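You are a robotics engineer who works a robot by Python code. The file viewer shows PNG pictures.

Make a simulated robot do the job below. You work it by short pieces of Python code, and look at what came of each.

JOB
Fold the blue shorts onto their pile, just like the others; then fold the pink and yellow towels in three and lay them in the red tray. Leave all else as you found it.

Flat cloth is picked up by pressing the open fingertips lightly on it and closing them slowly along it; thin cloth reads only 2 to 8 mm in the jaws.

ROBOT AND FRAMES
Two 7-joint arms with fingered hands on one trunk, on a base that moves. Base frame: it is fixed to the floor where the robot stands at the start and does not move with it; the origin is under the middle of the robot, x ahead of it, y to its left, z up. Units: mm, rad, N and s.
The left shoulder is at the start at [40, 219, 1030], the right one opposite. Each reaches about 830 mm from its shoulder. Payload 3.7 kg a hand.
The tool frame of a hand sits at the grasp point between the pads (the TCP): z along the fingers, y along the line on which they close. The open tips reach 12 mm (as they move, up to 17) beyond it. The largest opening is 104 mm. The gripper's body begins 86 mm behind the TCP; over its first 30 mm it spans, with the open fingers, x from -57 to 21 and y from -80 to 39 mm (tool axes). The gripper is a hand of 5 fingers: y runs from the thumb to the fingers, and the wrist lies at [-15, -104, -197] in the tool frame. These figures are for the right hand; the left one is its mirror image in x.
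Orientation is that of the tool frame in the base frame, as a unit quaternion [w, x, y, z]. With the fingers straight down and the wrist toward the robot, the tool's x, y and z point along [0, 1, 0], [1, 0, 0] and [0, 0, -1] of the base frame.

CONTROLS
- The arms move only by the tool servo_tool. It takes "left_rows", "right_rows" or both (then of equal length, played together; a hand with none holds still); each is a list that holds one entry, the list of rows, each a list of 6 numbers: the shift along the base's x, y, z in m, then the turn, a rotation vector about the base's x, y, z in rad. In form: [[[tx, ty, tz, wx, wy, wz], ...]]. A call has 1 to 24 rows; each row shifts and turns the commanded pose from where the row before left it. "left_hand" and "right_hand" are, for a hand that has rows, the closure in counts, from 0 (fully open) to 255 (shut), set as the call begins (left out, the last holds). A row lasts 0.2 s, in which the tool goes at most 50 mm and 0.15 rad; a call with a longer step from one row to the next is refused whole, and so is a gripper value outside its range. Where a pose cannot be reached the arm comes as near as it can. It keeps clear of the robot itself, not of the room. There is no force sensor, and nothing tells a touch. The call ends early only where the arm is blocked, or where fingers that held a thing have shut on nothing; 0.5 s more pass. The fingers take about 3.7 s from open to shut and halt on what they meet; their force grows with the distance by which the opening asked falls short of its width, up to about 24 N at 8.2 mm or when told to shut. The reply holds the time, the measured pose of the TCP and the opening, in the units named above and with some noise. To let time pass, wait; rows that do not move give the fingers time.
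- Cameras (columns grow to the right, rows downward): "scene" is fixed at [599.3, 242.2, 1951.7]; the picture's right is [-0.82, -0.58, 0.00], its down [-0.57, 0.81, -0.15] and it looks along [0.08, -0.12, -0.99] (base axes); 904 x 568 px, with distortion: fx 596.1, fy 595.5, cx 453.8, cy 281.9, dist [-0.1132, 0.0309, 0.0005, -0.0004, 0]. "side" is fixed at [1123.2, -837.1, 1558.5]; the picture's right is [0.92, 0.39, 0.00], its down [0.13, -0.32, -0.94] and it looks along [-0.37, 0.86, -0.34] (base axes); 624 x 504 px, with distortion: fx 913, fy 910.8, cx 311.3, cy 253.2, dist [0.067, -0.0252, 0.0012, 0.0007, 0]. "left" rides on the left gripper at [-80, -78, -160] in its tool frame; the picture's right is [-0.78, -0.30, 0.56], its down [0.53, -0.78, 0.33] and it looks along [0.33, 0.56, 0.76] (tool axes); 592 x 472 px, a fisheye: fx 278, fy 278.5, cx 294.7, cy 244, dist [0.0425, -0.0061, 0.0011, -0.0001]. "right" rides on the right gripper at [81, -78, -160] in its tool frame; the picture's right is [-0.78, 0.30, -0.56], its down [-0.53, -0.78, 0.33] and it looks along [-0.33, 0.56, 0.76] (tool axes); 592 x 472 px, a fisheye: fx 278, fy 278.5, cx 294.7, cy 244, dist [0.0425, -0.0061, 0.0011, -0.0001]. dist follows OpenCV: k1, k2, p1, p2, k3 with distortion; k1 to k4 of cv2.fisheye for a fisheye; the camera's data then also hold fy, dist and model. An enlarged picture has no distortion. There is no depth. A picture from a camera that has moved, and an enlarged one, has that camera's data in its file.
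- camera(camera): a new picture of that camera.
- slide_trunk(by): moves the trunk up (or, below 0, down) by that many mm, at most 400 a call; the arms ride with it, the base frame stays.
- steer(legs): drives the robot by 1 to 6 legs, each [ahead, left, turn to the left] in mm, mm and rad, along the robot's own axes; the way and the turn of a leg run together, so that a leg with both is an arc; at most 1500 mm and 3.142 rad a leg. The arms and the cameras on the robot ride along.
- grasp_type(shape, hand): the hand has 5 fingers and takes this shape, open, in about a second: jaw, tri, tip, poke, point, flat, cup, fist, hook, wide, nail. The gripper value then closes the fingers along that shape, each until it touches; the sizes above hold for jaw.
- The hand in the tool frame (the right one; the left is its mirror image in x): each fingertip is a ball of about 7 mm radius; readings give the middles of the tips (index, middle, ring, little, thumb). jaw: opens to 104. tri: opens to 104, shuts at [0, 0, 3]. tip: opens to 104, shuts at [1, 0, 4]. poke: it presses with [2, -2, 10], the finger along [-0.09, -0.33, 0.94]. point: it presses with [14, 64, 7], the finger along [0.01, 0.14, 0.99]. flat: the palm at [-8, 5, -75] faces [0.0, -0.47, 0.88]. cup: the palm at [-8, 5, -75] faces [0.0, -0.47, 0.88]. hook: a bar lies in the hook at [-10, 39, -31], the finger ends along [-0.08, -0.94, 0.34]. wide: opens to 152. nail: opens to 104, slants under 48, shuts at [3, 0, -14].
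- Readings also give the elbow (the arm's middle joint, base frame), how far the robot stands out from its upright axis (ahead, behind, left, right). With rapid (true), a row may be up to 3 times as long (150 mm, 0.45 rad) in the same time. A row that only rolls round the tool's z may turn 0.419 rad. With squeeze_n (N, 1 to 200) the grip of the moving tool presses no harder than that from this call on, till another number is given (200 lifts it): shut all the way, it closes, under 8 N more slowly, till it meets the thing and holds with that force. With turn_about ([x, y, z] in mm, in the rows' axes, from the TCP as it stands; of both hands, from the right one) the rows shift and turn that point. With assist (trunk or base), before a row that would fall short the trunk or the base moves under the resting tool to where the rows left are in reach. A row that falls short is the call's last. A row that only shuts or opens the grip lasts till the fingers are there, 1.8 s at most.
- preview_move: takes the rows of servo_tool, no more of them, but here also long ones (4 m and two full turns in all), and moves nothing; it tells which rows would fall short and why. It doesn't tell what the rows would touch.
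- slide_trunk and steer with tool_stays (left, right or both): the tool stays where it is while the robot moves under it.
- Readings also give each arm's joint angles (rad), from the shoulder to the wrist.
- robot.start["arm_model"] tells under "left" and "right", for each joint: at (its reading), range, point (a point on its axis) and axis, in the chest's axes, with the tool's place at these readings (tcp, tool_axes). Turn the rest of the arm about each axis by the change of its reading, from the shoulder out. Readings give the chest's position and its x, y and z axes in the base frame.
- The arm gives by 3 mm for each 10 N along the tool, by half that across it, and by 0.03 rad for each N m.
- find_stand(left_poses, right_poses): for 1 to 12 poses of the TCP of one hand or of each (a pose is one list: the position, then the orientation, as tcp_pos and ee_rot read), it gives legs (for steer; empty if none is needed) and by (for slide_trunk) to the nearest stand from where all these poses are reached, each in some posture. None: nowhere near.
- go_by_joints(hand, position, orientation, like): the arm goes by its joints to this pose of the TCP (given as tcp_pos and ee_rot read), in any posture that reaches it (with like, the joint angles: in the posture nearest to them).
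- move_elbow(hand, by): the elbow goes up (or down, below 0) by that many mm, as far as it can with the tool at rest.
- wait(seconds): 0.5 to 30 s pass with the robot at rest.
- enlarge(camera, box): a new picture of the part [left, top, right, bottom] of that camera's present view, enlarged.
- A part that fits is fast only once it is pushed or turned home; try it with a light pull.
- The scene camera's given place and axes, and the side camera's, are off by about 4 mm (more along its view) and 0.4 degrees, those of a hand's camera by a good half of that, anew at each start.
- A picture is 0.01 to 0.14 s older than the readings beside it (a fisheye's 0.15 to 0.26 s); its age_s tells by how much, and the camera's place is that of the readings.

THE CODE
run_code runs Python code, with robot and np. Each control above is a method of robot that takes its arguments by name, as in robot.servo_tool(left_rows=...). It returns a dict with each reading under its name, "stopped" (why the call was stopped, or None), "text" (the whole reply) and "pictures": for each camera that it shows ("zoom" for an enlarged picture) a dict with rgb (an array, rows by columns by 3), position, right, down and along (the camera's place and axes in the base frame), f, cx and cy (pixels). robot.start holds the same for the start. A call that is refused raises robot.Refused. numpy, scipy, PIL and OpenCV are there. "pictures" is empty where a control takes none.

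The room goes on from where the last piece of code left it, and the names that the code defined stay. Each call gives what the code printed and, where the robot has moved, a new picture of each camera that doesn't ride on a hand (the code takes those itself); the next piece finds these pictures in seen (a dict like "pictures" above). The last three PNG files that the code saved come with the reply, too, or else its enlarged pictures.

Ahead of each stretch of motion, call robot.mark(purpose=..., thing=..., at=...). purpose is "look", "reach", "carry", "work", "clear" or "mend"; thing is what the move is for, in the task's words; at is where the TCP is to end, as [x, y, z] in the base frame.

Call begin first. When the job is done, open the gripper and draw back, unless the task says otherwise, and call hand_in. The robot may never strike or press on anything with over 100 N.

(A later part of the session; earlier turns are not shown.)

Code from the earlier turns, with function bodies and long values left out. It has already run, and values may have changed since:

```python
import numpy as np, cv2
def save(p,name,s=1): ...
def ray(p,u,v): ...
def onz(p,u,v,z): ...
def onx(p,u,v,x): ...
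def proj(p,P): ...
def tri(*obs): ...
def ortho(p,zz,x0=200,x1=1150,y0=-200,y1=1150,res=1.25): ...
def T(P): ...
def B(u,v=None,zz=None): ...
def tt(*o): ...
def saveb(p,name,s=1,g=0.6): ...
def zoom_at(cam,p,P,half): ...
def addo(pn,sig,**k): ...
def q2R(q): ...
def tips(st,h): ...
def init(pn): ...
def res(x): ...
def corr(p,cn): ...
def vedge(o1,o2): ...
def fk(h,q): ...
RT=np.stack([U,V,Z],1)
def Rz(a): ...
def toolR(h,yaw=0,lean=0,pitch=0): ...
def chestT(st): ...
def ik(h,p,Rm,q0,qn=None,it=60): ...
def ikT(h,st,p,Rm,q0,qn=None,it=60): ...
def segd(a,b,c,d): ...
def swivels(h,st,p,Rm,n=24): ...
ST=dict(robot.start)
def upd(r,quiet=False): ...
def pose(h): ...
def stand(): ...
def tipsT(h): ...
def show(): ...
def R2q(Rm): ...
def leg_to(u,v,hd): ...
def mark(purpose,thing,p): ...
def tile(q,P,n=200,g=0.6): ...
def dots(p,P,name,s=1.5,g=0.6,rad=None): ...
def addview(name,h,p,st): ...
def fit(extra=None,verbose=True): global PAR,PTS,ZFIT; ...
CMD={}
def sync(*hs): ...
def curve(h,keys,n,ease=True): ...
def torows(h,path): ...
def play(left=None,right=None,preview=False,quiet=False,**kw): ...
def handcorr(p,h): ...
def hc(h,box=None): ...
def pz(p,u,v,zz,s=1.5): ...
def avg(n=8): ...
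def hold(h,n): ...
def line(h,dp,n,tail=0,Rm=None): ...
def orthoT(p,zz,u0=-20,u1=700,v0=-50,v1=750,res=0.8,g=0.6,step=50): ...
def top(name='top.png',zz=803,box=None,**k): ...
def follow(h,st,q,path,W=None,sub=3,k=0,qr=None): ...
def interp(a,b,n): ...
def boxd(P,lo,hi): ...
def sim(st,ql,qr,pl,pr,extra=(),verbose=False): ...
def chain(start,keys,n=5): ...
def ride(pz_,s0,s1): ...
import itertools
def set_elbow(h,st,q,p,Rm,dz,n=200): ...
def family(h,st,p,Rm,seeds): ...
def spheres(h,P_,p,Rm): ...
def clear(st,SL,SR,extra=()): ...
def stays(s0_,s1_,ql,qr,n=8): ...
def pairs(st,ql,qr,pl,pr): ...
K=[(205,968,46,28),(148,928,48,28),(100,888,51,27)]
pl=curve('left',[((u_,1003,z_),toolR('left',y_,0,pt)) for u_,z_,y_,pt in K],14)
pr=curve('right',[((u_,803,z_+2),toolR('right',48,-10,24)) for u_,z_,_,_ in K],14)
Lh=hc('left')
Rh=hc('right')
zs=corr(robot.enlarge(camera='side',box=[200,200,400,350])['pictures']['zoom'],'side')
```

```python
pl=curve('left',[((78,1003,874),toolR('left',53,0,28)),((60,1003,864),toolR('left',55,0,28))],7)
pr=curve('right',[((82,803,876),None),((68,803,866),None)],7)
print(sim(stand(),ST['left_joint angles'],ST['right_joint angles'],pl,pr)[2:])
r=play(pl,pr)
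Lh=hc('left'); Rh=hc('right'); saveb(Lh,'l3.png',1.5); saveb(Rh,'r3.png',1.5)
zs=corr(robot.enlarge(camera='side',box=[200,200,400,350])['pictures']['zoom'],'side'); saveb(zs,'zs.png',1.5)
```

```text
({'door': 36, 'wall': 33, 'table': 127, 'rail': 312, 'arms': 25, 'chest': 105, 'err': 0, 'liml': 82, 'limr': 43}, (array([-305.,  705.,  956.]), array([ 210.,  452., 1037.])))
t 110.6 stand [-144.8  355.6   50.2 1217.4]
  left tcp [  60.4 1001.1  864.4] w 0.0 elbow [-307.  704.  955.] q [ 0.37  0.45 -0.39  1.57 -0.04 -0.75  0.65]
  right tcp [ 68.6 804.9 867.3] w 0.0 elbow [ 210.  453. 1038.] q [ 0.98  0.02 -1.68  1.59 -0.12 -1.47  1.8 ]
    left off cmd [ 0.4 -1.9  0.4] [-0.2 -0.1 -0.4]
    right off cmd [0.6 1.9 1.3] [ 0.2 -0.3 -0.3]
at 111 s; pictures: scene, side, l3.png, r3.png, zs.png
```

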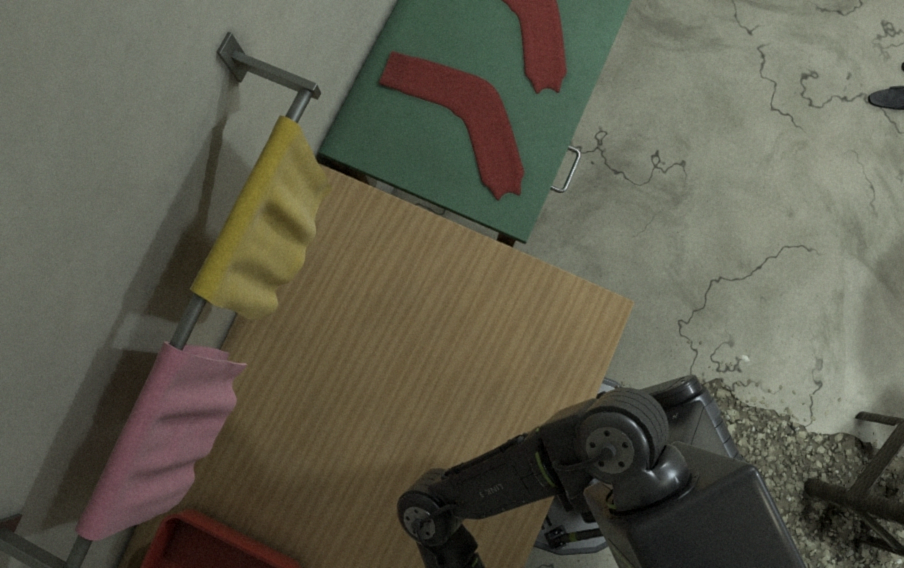

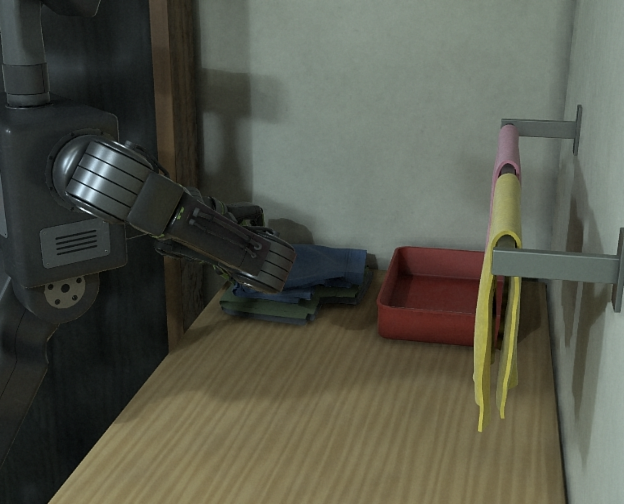

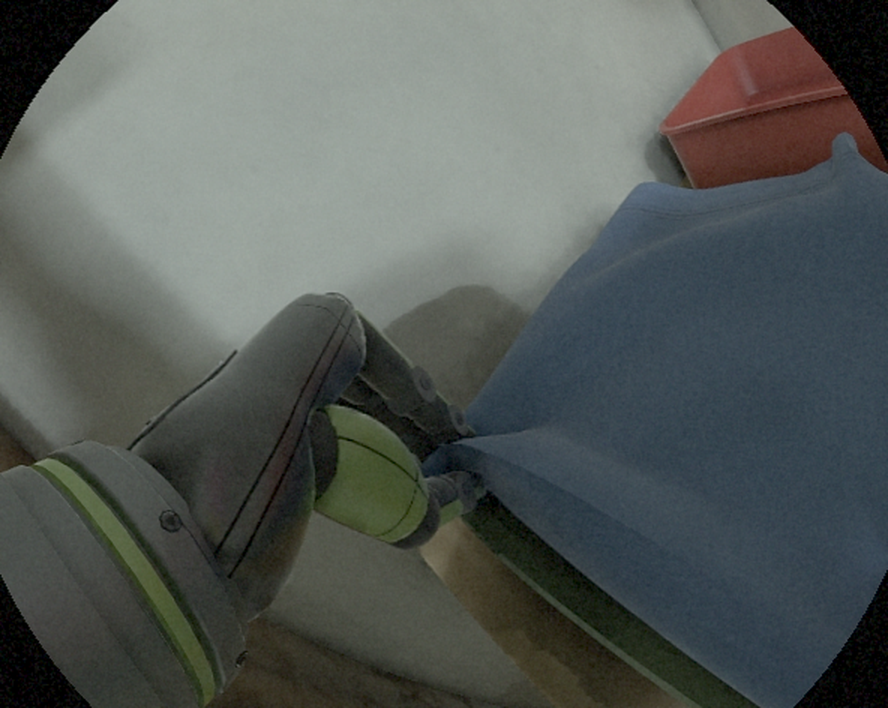

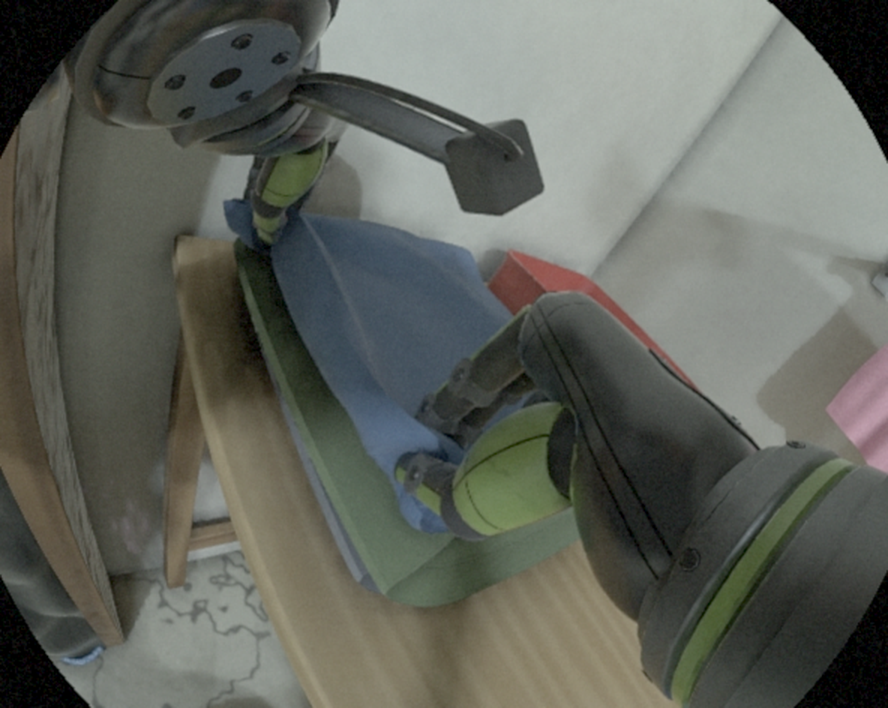

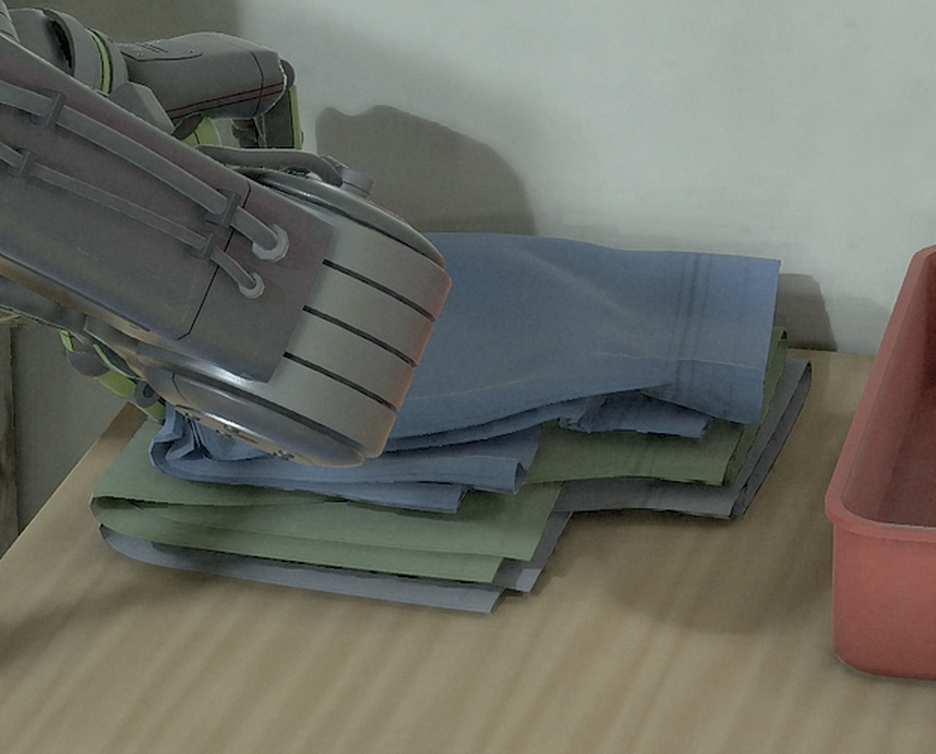

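```python
zs=corr(robot.enlarge(camera='side',box=[295,240,385,312])['pictures']['zoom'],'side'); saveb(zs,'zs.png',1.6,0.5)
Lz=hc('left',[400,60,592,300]); saveb(Lz,'l3.png',1.5,0.5)
```

```text
at 111 s; pictures: zs.png, l3.png
```

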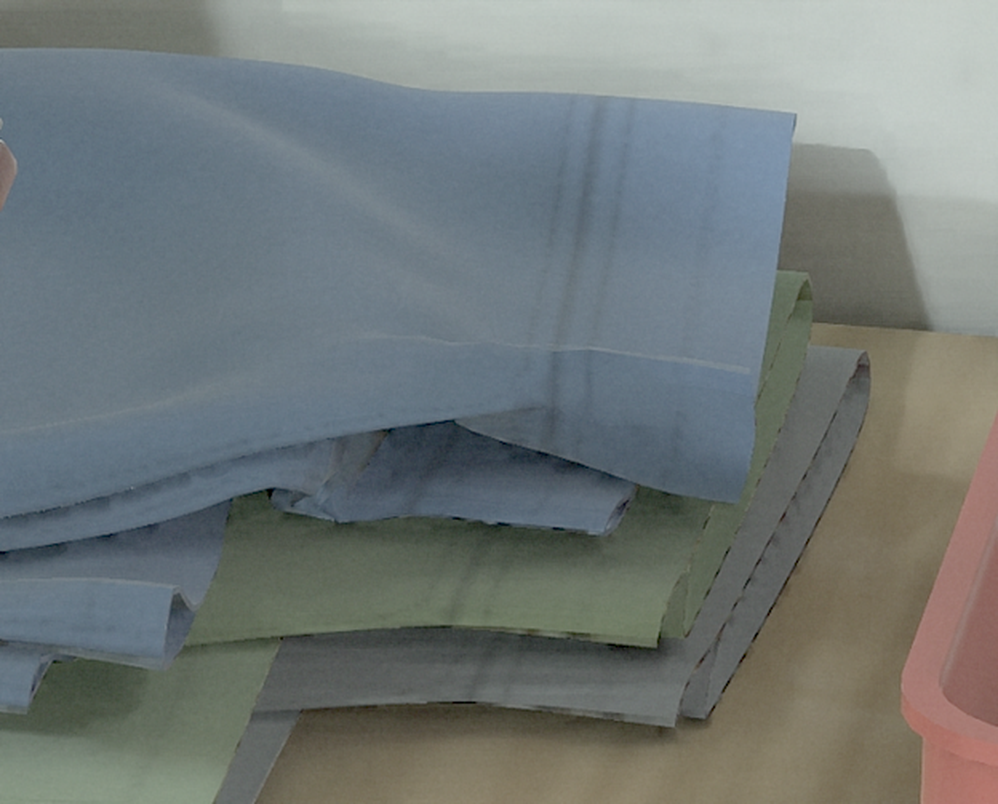

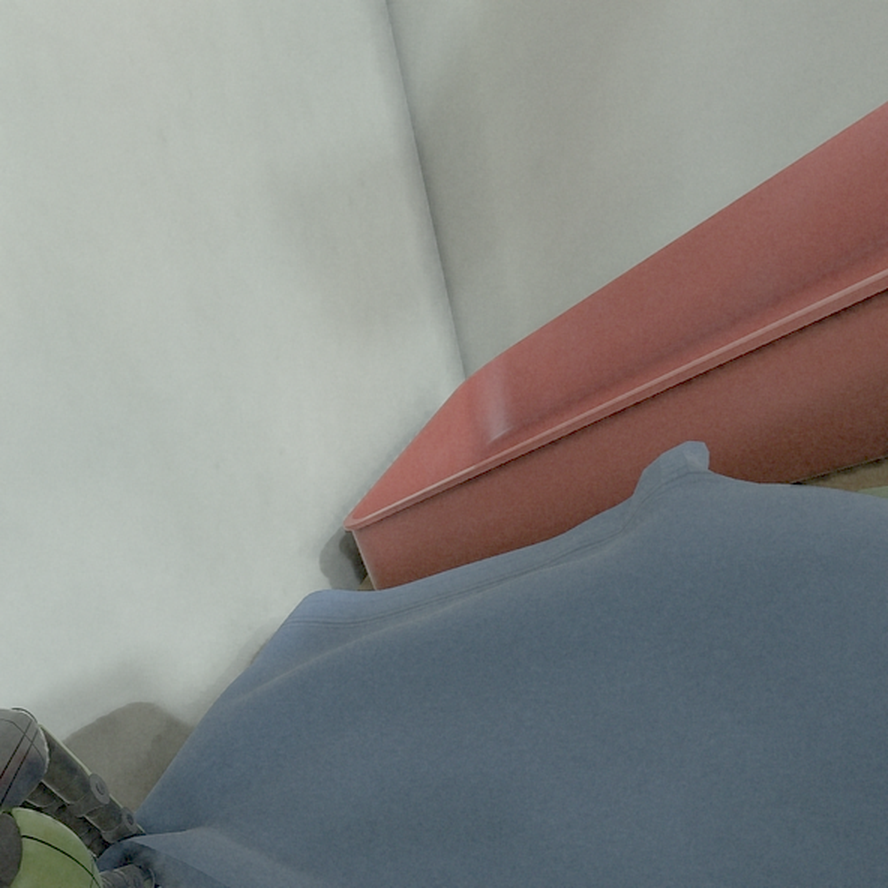

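```python
print('top waist L',tt((Lz,310/1.5,594/1.5),(zs,796/1.6,114/1.6)))
print('top waist ridge',tt((Lz,700/1.5,442/1.5),(zs,752/1.6,372/1.6)))
def pv_(p,u,v,vv,s=1.5):
    o,d=ray(p,u/s,v/s); o=T(o); d=RT.T@d; return (o+d*(vv-o[1])/d[1]).round(1)
for nm,uv,vv in [('top waist R',(742,500),850),('inner end',(607,533),850),('pleat',(275,497),850),('green waist',(658,645),851),('hem inner',(165,668),785),('hem outer',(25,710),765),('hump',(150,50),1035),('green L',(808,273),1045)]: print(nm,pv_(zs,*uv,vv,1.6))
print(tipsT('left').round(),tipsT('right').round())
```

```text
top waist L (array([ 297., 1029.,  855.]), [2.1, 2.1])
top waist ridge (array([311., 875., 858.]), [3.3, 3.3])
top waist R [314.4 850.  844.8]
inner end [289. 850. 836.]
pleat [225.3 850.  838. ]
green waist [298.9 851.  813.7]
hem inner [217.9 785.  829.3]
hem outer [196.  765.  827.4]
hump [ 161.7 1035.   858.9]
green L [ 298.2 1045.   816.6]
[[  64.  997.  861.]
 [  51. 1009.  860.]
 [  38. 1017.  864.]
 [  43. 1052.  893.]
 [  51.  987.  853.]] [[ 68. 815. 866.]
 [ 76. 800. 862.]
 [ 91. 788. 862.]
 [102. 776. 872.]
 [ 56. 799. 861.]]
at 111 s; pictures: none, as the robot has not moved
```

```python
pl=curve('left',[((56,1002,856),None)],4); pr=curve('right',[((54,803,856),None)],4)
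r=play(pl,pr)
mark('clear','blue shorts',(40,960,950))
pl=hold('left',4)+curve('left',[((48,995,885),None),((45,965,945),toolR('left',55,0,22))],10)
pr=hold('right',4)+curve('right',[((44,797,885),None),((50,750,950),toolR('right',50,-6,18))],10)
print(sim(stand(),ST['left_joint angles'],ST['right_joint angles'],pl,pr)[2:])
r=play(pl,pr,left_hand=175,right_hand=175)
Lh=hc('left'); Rh=hc('right'); saveb(Lh,'l3.png',1.5); saveb(Rh,'r3.png',1.5)
zs=corr(robot.enlarge(camera='side',box=[200,200,400,350])['pictures']['zoom'],'side'); saveb(zs,'zs.png',1.5)
```

```text
t 111.9 stand [-144.8  355.7   50.2 1217.2]
  left tcp [  55.8 1000.8  858.2] w 0.0 elbow [-311.  701.  954.] q [ 0.35  0.45 -0.38  1.57 -0.05 -0.73  0.66]
  right tcp [ 56.1 805.7 859. ] w 0.0 elbow [ 198.  457. 1032.] q [ 0.95 -0.01 -1.69  1.55 -0.14 -1.48  1.81]
    left off cmd [-0.2 -1.2  2.2] [-0.1 -0.1 -0.4]
    right off cmd [2.1 2.7 3. ] [ 0.3 -0.4 -0.4]
({'door': 34, 'wall': 36, 'table': 120, 'rail': 313, 'arms': 22, 'chest': 98, 'err': 0, 'liml': 67, 'limr': 23}, (array([-314.,  728.,  974.]), array([ 226.,  460., 1063.])))
t 117.0 stand [-144.8  355.6   50.2 1217.4]
  left tcp [ 45.4 964.7 944.9] w 31.2 elbow [-317.  730.  976.] q [ 0.44  0.53 -0.39  1.86  0.14 -1.16  0.61]
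  right tcp [ 50.4 748.9 950.2] w 31.6 elbow [ 228.  459. 1064.] q [ 1.06  0.06 -1.54  1.92  0.1  -1.79  1.64]
    left off cmd [ 0.4 -0.3 -0.1] [-0.2 -0.1 -0. ]
    right off cmd [ 0.4 -1.1  0.2] [ 0.1  0.  -0.2]
at 117 s; pictures: scene, side, l3.png, r3.png, zs.png
```

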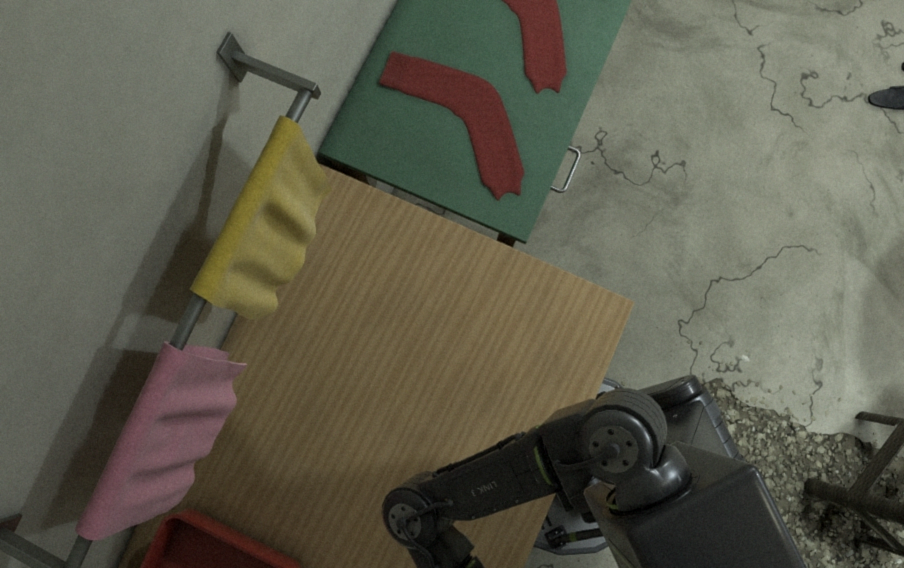

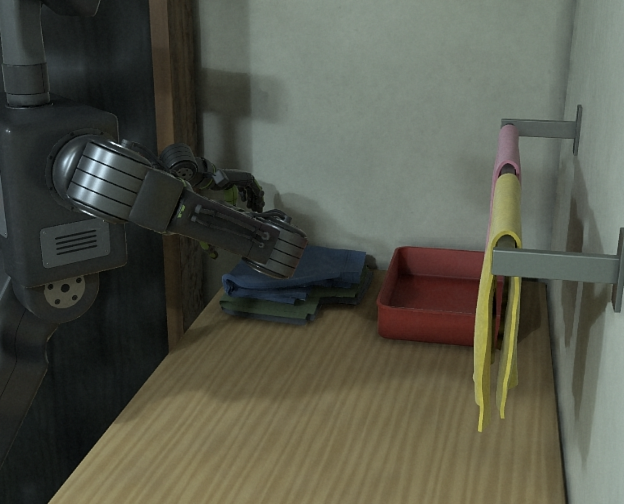

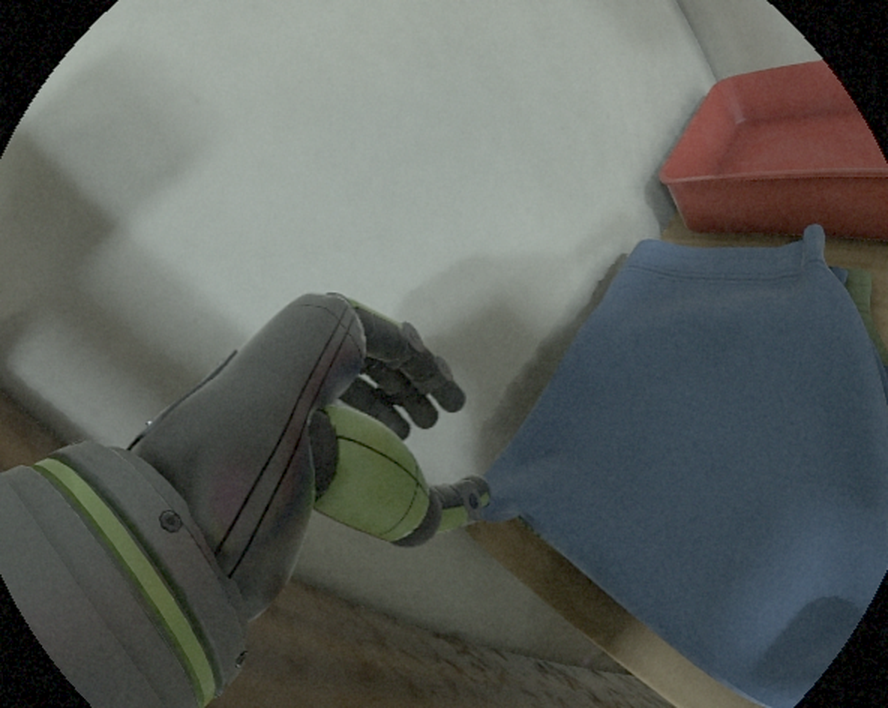

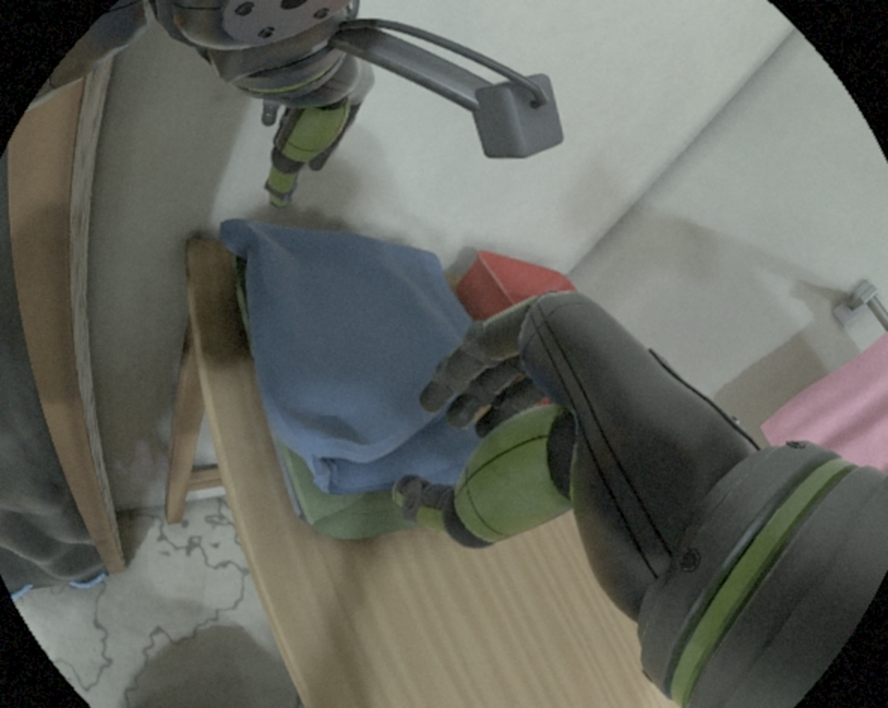

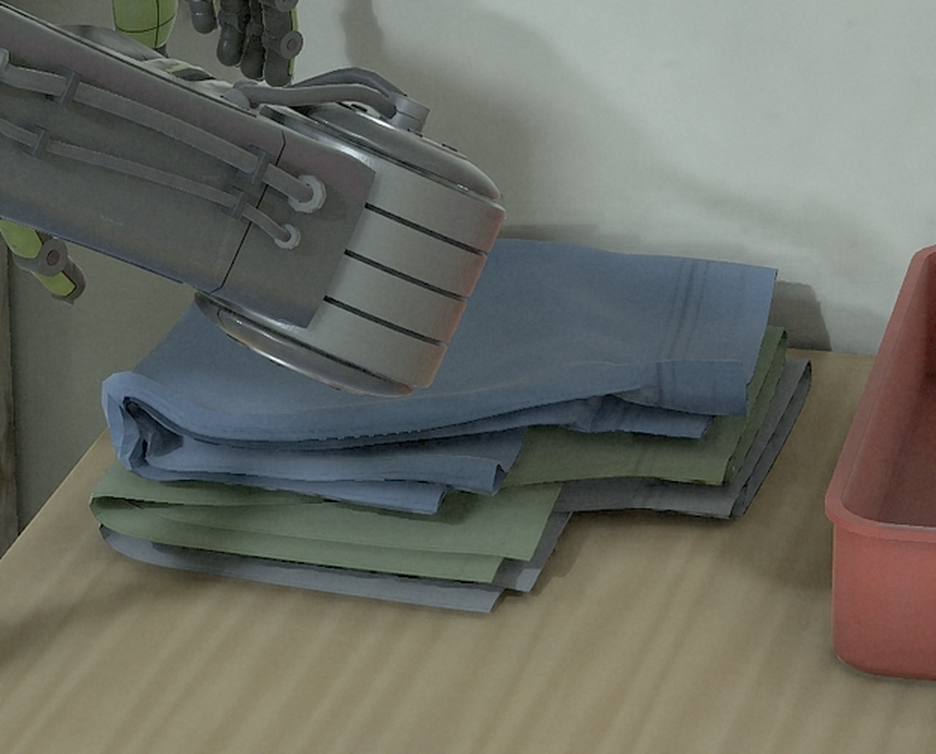

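```python
Rz_=hc('right',[130,130,330,370]); saveb(Rz_,'r3.png',1.6)
zs=corr(robot.enlarge(camera='side',box=[210,255,290,325])['pictures']['zoom'],'side'); saveb(zs,'zs.png',1.5,0.5)
Lz=hc('left',[280,250,592,472]); saveb(Lz,'l3.png',1.5,0.5)
```

```text
at 117 s; pictures: r3.png, zs.png, l3.png
```

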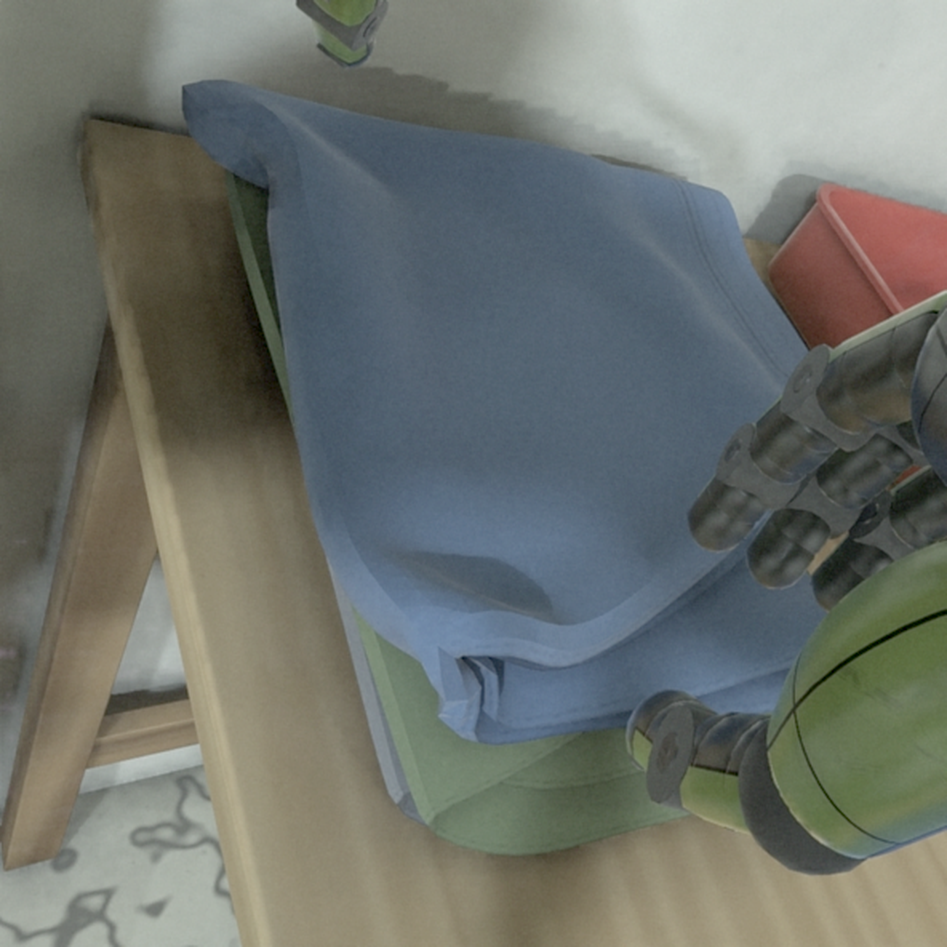

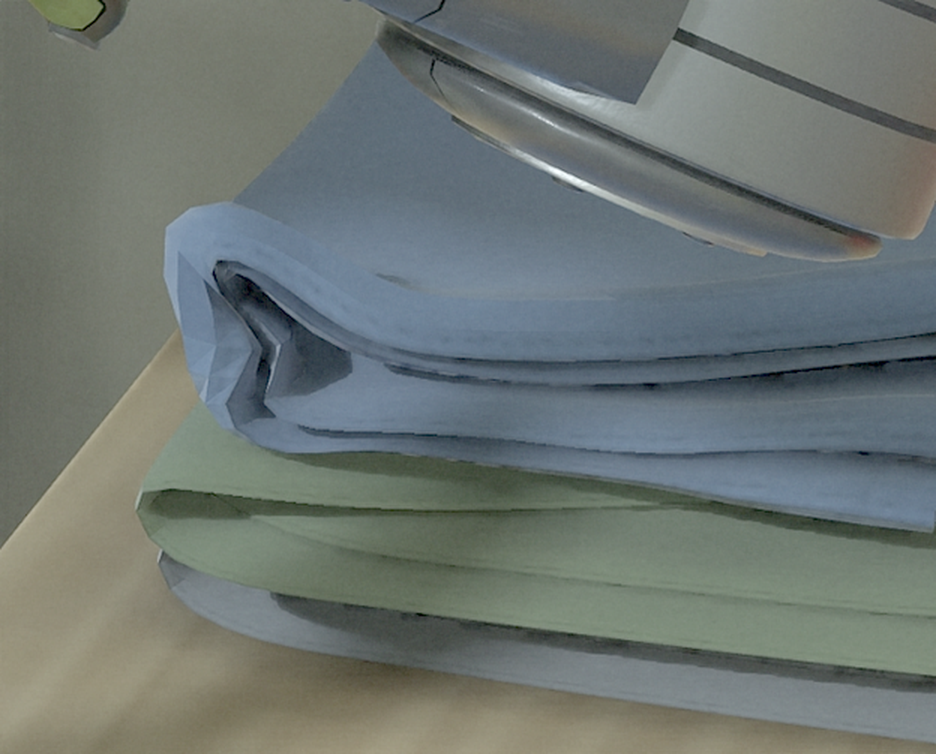

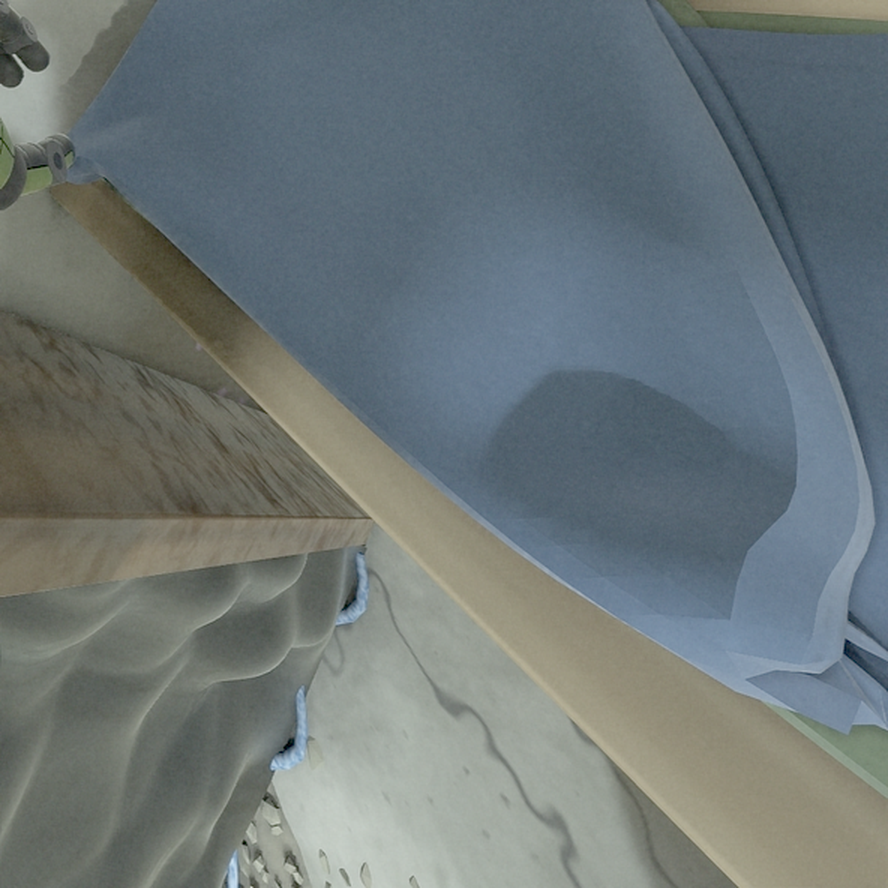

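```python
print(tt((Rz_,445/1.6,625/1.6),(zs,205/1.5,210/1.5)))
mark('work','blue shorts',(28,778,850))
Rp=toolR('right',45,0,0)
pr=curve('right',[((36,781,905),Rp),((34,781,878),None),((26,779,849),None)],9)
c0=dict(CMD); CMD['right']=pr[-1]
pr+=hold('right',2)+curve('right',[((26,775,890),None),((60,740,960),toolR('right',50,-5,12))],8)
CMD.update(c0)
print(sim(stand(),ST['left_joint angles'],ST['right_joint angles'],hold('left',len(pr)),pr)[2:])
pv=play(None,pr,preview=True)
```

```text
(array([ 37., 797., 866.]), [0.3, 0.3])
({'door': 51, 'wall': 69, 'table': 161, 'rail': 302, 'arms': -20, 'chest': 90, 'err': 0, 'liml': 67, 'limr': 21}, (array([-315.,  730.,  976.]), array([ 236.,  456., 1070.])))
every row is in reach
right fingertips at the last pose, as now bent (base frame): [[309.0, 692.0, 962.0], [324.0, 684.0, 960.0], [338.0, 676.0, 963.0], [353.0, 668.0, 974.0], [292.0, 648.0, 952.0]]
at 117 s; pictures: scene, side
```

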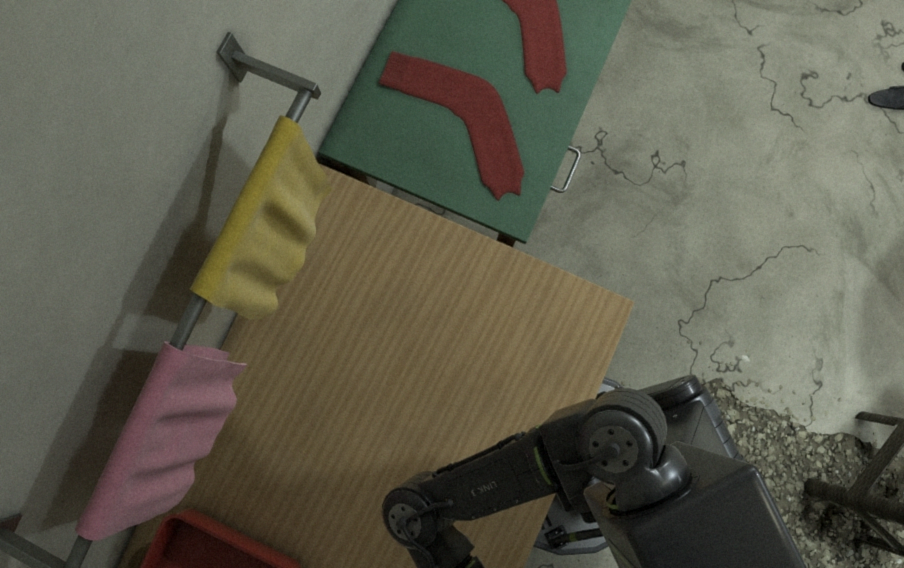

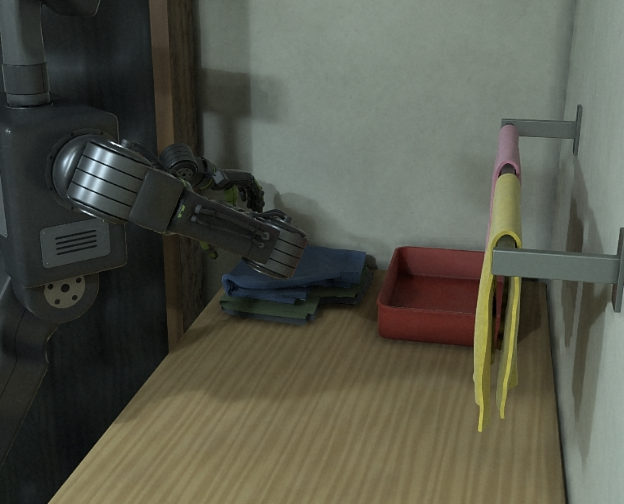

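```python
show()
Rp=toolR('right',48,-4,4)
c0=dict(CMD)
pr=hold('right',1)+curve('right',[((34,778,905),Rp),((32,783,876),None),((25,781,849),None)],10)
CMD['right']=pr[-1]
pr+=hold('right',2)+curve('right',[((27,775,890),None),((110,700,975),toolR('right',50,-5,15))],9)
CMD.update(c0)
pl=curve('left',[((110,975,1010),toolR('left',50,0,25)),((230,950,1050),toolR('left',40,0,28))],14); pl+=[pl[-1]]*(len(pr)-len(pl))
print(sim(stand(),ST['left_joint angles'],ST['right_joint angles'],pl,pr)[2:])
pairs(stand(),ST['left_joint angles'],ST['right_joint angles'],pl,pr)
pv=play(pl,pr,preview=True)
```

```text
t 117.0 stand [-144.8  355.6   50.2 1217.4]
  left tcp [ 45.4 964.7 944.9] w 31.2 elbow [-317.  730.  976.] q [ 0.44  0.53 -0.39  1.86  0.14 -1.16  0.61]
  right tcp [ 50.4 748.9 950.2] w 31.6 elbow [ 228.  459. 1064.] q [ 1.06  0.06 -1.54  1.92  0.1  -1.79  1.64]
({'door': 54, 'wall': 58, 'table': 154, 'rail': 257, 'arms': -23, 'chest': 93, 'err': 0, 'liml': 62, 'limr': 20}, (array([-168.,  761., 1040.]), array([ 281.,  411., 1077.])))
[ 51. 967. 953.] arms 45 20 15 door 54 13 [-310.  734.  979.]
[ 68. 971. 975.] arms 40 10 20 door 57 12 [-294.  744.  987.]
[ 93. 975. 999.] arms 17 9 20 door 63 11 [-271.  754.  997.]
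[ 125.  974. 1018.] arms 4 9 20 door 67 10 [-245.  761. 1008.]
[ 160.  970. 1034.] arms 10 8 20 door 75 9 [-219.  765. 1020.]
[ 193.  962. 1044.] arms 12 7 20 door 85 9 [-194.  765. 1030.]
[ 220.  953. 1049.] arms 3 5 20 door 94 8 [-175.  762. 1037.]
[ 230.  950. 1050.] arms -17 7 20 door 98 8 [-168.  761. 1040.]
[ 230.  950. 1050.] arms -15 7 20 door 98 8 [-168.  761. 1040.]
[ 230.  950. 1050.] arms 28 7 20 door 98 8 [-168.  761. 1040.]
[ 230.  950. 1050.] arms 70 8 20 door 98 8 [-168.  761. 1040.]
every row is in reach
left fingertips at the last pose, as now bent (base frame): [[449.0, 921.0, 1058.0], [435.0, 932.0, 1058.0], [422.0, 940.0, 1060.0], [407.0, 948.0, 1073.0], [417.0, 892.0, 1036.0]]
right fingertips at the last pose, as now bent (base frame): [[366.0, 662.0, 978.0], [381.0, 654.0, 976.0], [395.0, 646.0, 979.0], [409.0, 637.0, 990.0], [349.0, 619.0, 966.0]]
at 117 s; pictures: scene, side
```

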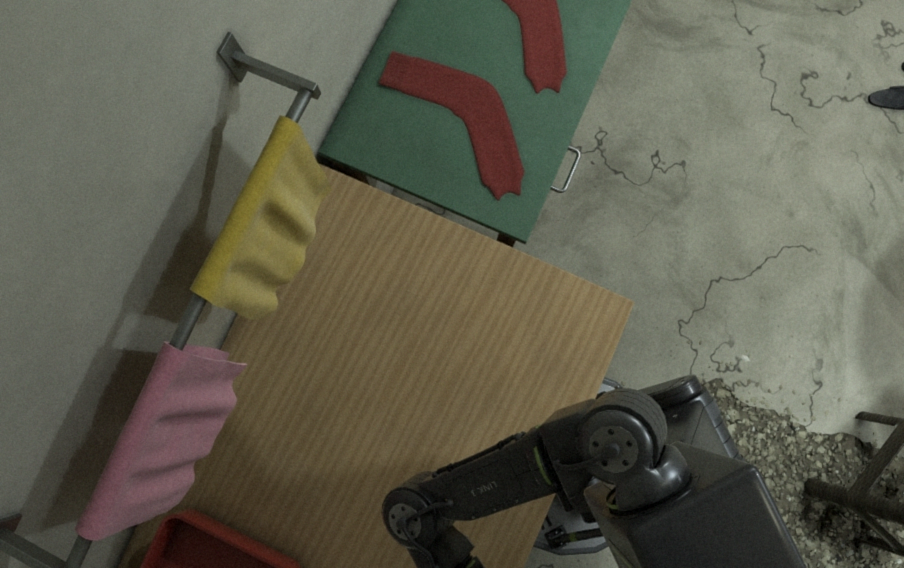

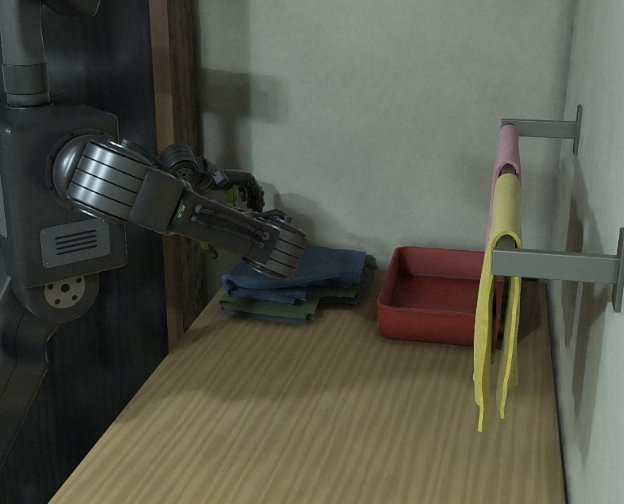

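```python
Rp=toolR('right',52,-8,16)
c0=dict(CMD)
pr=hold('right',1)+curve('right',[((32,778,900),Rp),((29,785,872),None),((22,783,843),None)],9)
CMD['right']=pr[-1]
pr+=hold('right',2)+curve('right',[((26,775,890),None),((110,700,975),toolR('right',50,-5,15))],9)
CMD.update(c0)
pl=curve('left',[((62,985,1010),toolR('left',55,0,25)),((70,990,1050),toolR('left',54,0,28))],8); pl+=[pl[-1]]*(len(pr)-len(pl))
print(sim(stand(),ST['left_joint angles'],ST['right_joint angles'],pl,pr)[2:])
pairs(stand(),ST['left_joint angles'],ST['right_joint angles'],pl,pr)
print((pr[9][0]+np.array(ST['right_fingertips'])@pr[9][1].T).round())
```

```text
({'door': 49, 'wall': 48, 'table': 127, 'rail': 256, 'arms': 46, 'chest': 94, 'err': 0, 'liml': 67, 'limr': 21}, (array([-279.,  766., 1010.]), array([ 282.,  412., 1079.])))
[ 47. 968. 953.] arms 46 20 15 door 51 13 [-312.  733.  979.]
[ 55. 978. 980.] arms 53 10 20 door 51 12 [-301.  744.  987.]
[  63.  986. 1013.] arms 52 9 20 door 50 12 [-288.  756.  999.]
[  68.  989. 1041.] arms 66 8 20 door 49 12 [-281.  764. 1007.]
[  70.  990. 1050.] arms 79 8 20 door 49 12 [-279.  766. 1010.]
[  70.  990. 1050.] arms 84 8 20 door 49 12 [-279.  766. 1010.]
[  70.  990. 1050.] arms 76 8 20 door 49 12 [-279.  766. 1010.]
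[  70.  990. 1050.] arms 65 8 20 door 49 12 [-279.  766. 1010.]
[  70.  990. 1050.] arms 73 9 20 door 49 12 [-279.  766. 1010.]
[  70.  990. 1050.] arms 104 10 20 door 49 12 [-279.  766. 1010.]
[  70.  990. 1050.] arms 133 20 15 door 49 12 [-279.  766. 1010.]
[[ 31. 805. 846.]
 [ 45. 796. 844.]
 [ 58. 785. 847.]
 [ 71. 774. 856.]
 [  8. 766. 834.]]
at 117 s; pictures: none, as the robot has not moved
```

```python
mark('work','blue shorts',(22,783,843))
r=play(pl,pr)
Rh=hc('right'); saveb(Rh,'r3.png',1.5)
zs=corr(robot.enlarge(camera='side',box=[200,200,400,350])['pictures']['zoom'],'side'); saveb(zs,'zs.png',1.5)
```

```text
t 121.7 stand [-144.8  355.6   50.2 1217.1]
  left tcp [  69.9  989.4 1050.1] w 31.2 elbow [-282.  768. 1011.] q [ 0.67  0.52 -0.39  1.86  0.21 -1.25  0.55]
  right tcp [110.2 698.6 976. ] w 30.0 elbow [ 283.  411. 1078.] q [ 1.09  0.29 -1.44  2.16  0.23 -1.81  1.57]
    left off cmd [-0.1 -0.6  0.1] [ 0.   0.1 -0.1]
    right off cmd [ 0.2 -1.4  1. ] [ 0.2 -0.   0.2]
at 122 s; pictures: scene, side, r3.png, zs.png
```

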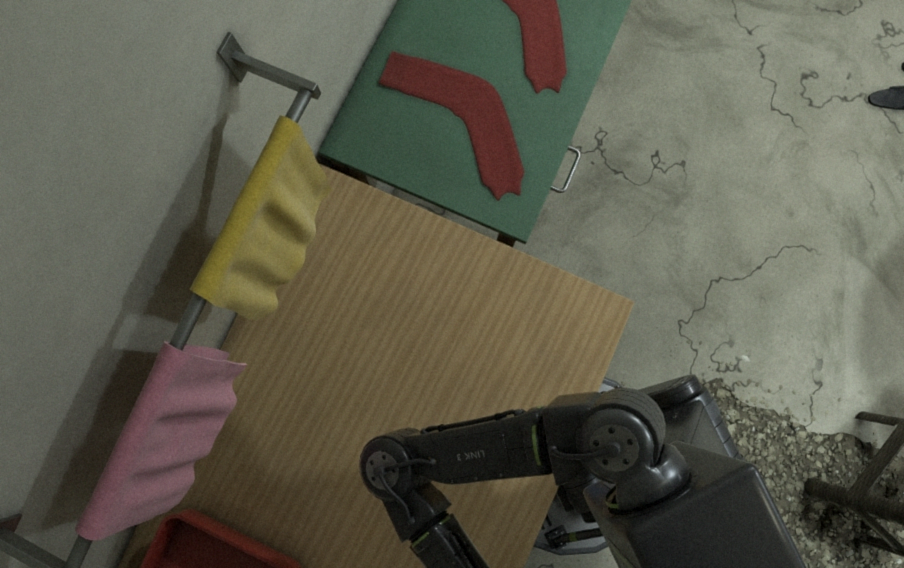

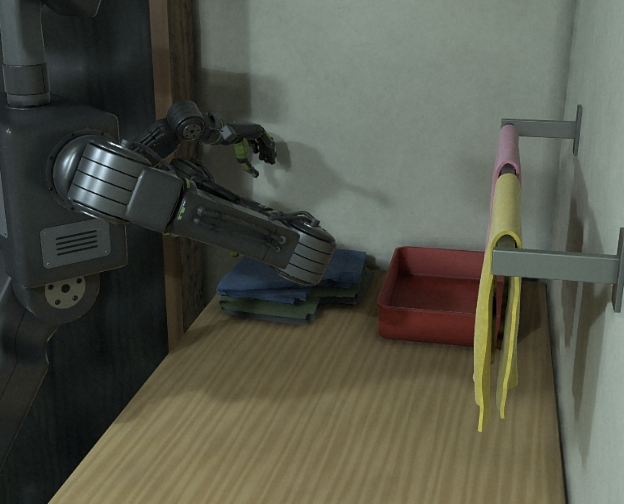

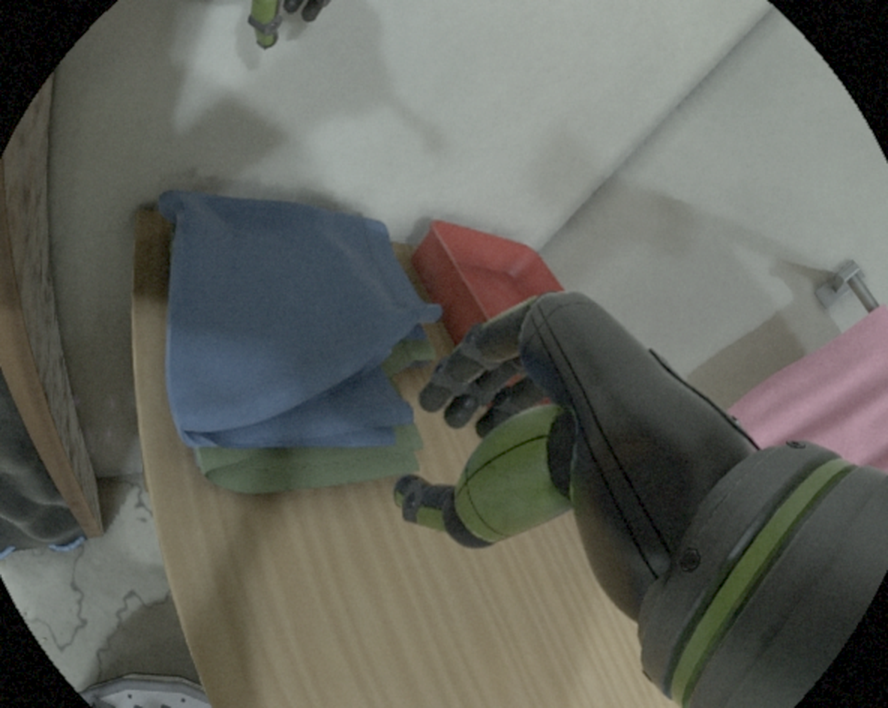

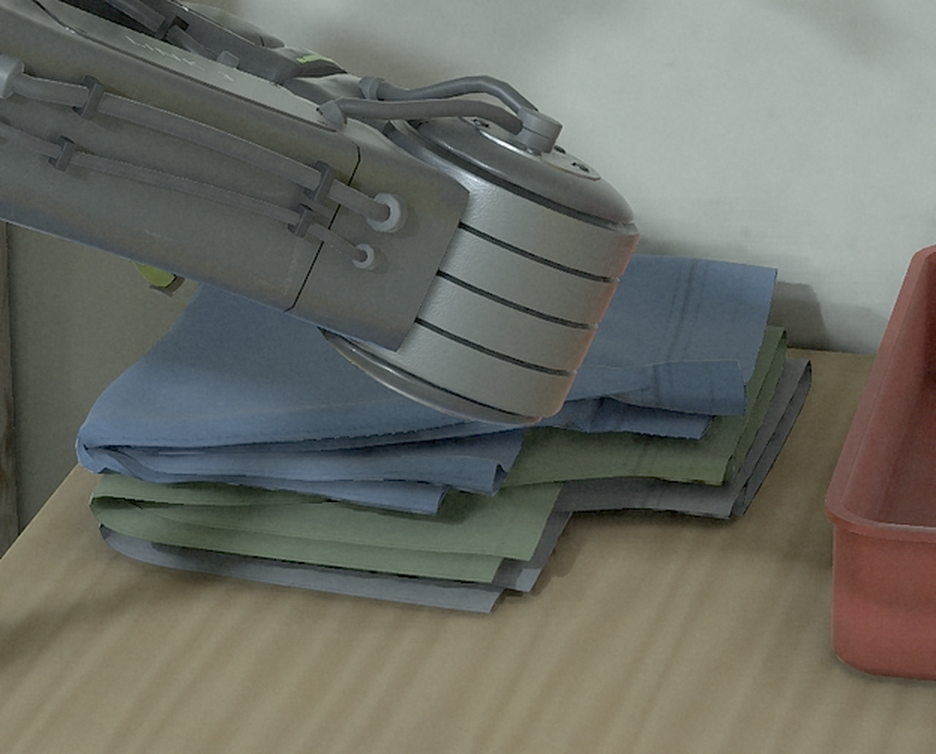

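```python
def cornerR(h,th,al):
    th,al=np.radians(th),np.radians(al); c_=np.array([np.sin(th),0,np.cos(th)]); y=np.array([np.cos(th),0,-np.sin(th)])
    z_=np.cos(al)*c_+np.sin(al)*np.array([0,1. if h=='right' else -1.,0]); return np.stack([np.cross(y,z_),y,z_],1)
TRAY=('tray',(352,708,790),(612,1035,872)); PILE=('pile',(20,730,790),(315,1050,865))
def towel_path(h,start,vc0,vc1,al,th0,thE,F1,n=4):
    sg=-1 if h=='right' else 1; w=100
    K=[(490,vc0,985,th0),(575,vc0,1010,th0),(480,vc0,1030,th0+25),(330,(vc0+vc1)/2,1020,100),(F1-30,vc1,965,135),(F1+40,vc1,960,150),(F1+120,vc1,905,thE-5),(F1+155,vc1,835,thE)]
    return chain(start,[((u_,v_+sg*w,z_),cornerR(h,t_,al)) for u_,v_,z_,t_ in K],n)
s0=stand(); sync()
for st4,al,thE in itertools.product([(-160,390,0,1130),(-160,390,0,1070)],(45,60),(150,175)):
    st=np.array(st4,float)
    a_=ride(CMD['left'],s0,st); b_=ride(CMD['right'],s0,st)
    pl_=towel_path('left',a_,503,420,al,35,thE,165,6); pr_=towel_path('right',b_,503,420,al,35,thE,165,6)
    q1,q2,w,el=sim(st,ST['left_joint angles'],ST['right_joint angles'],pl_,pr_,extra=[TRAY,PILE]); print(st4,al,thE,w,el,q1.round(2),q2.round(2))
```

```text
(-160, 390, 0, 1130) 45 150 {'door': -29, 'wall': 96, 'table': -30, 'rail': 191, 'arms': 0, 'chest': 13, 'tray': 10, 'pile': -44, 'err': -739, 'liml': 2, 'limr': 2} (array([ 170.,  508., 1214.]), array([ 80., 150., 885.])) [ 1.91 -0.36  2.54  1.51  1.3   1.43 -1.34] [ 0.62  0.07 -0.12  1.32  0.89 -1.99  2.98]
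(-160, 390, 0, 1130) 45 175 {'door': 8, 'wall': 96, 'table': -30, 'rail': 191, 'arms': 148, 'chest': 37, 'tray': 7, 'pile': -44, 'err': -937, 'liml': 2, 'limr': 2} (array([ 166.,  746., 1124.]), array([ 182.,   72., 1121.])) [ 1.58  0.5  -2.15  1.04 -0.39  1.51 -0.1 ] [ 1.58  0.37 -2.21  0.98  2.84 -1.46  2.98]
(-160, 390, 0, 1130) 60 150 {'door': -63, 'wall': 88, 'table': -29, 'rail': 149, 'arms': 156, 'chest': 80, 'tray': -10, 'pile': -42, 'err': -750, 'liml': 2, 'limr': 2} (array([ 133.,  800., 1137.]), array([ 174.,  277., 1183.])) [ 1.64  0.7  -2.21  1.34  2.78 -1.13  2.58] [ 1.8  -0.38  2.55  1.38 -1.74 -1.6   1.71]
(-160, 390, 0, 1130) 60 175 {'door': -63, 'wall': 88, 'table': -29, 'rail': 149, 'arms': 156, 'chest': -35, 'tray': -15, 'pile': -42, 'err': -1074, 'liml': 2, 'limr': 2} (array([ 160.,  751., 1085.]), array([-116., -141., 1065.])) [ 1.44  0.52 -2.03  0.89  2.83 -1.64  2.82] [ 2.95  1.74  2.55  2.49  1.22 -1.33 -1.99]
(-160, 390, 0, 1070) 45 150 {'door': 48, 'wall': 96, 'table': -66, 'rail': 194, 'arms': 148, 'chest': 33, 'tray': 10, 'pile': -66, 'err': -691, 'liml': 2, 'limr': 2} (array([ 115.,  647., 1281.]), array([119., 121., 867.])) [ 2.35  0.16 -2.55  1.79 -2.84 -0.67 -2.98] [ 0.8   0.17 -0.25  1.19  1.11 -1.99  2.98]
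(-160, 390, 0, 1070) 45 175 {'door': 48, 'wall': 96, 'table': -66, 'rail': 131, 'arms': 148, 'chest': 33, 'tray': 7, 'pile': -66, 'err': -932, 'liml': 2, 'limr': 2} (array([ 190.,  595., 1001.]), array([ 177.,   71., 1124.])) [ 1.4  -0.01 -2.55  0.06 -2.84 -1.99 -2.98] [ 1.8   0.36 -2.35  1.13 -0.14  1.44 -0.06]
(-160, 390, 0, 1070) 60 150 {'door': -31, 'wall': 91, 'table': -66, 'rail': 149, 'arms': 156, 'chest': 86, 'tray': -10, 'pile': -66, 'err': -1049, 'liml': 2, 'limr': 2} (array([ 87., 740., 869.]), array([ -95., -144., 1111.])) [ 0.73  0.45 -0.32  1.49  1.58 -1.99 -2.98] [ 2.95  1.39  2.55  2.27  2.76 -0.71  2.32]
(-160, 390, 0, 1070) 60 175 {'door': -31, 'wall': 91, 'table': -66, 'rail': 149, 'arms': 156, 'chest': 86, 'tray': -15, 'pile': -66, 'err': -1049, 'liml': 2, 'limr': 2} (array([130., 757., 943.]), array([ -94., -143., 1117.])) [ 1.05  0.53 -0.89  1.02  2.09 -1.94 -2.98] [ 2.95  1.38  2.55  2.22  2.84 -0.94  2.58]
at 122 s; pictures: none, as the robot has not moved
```

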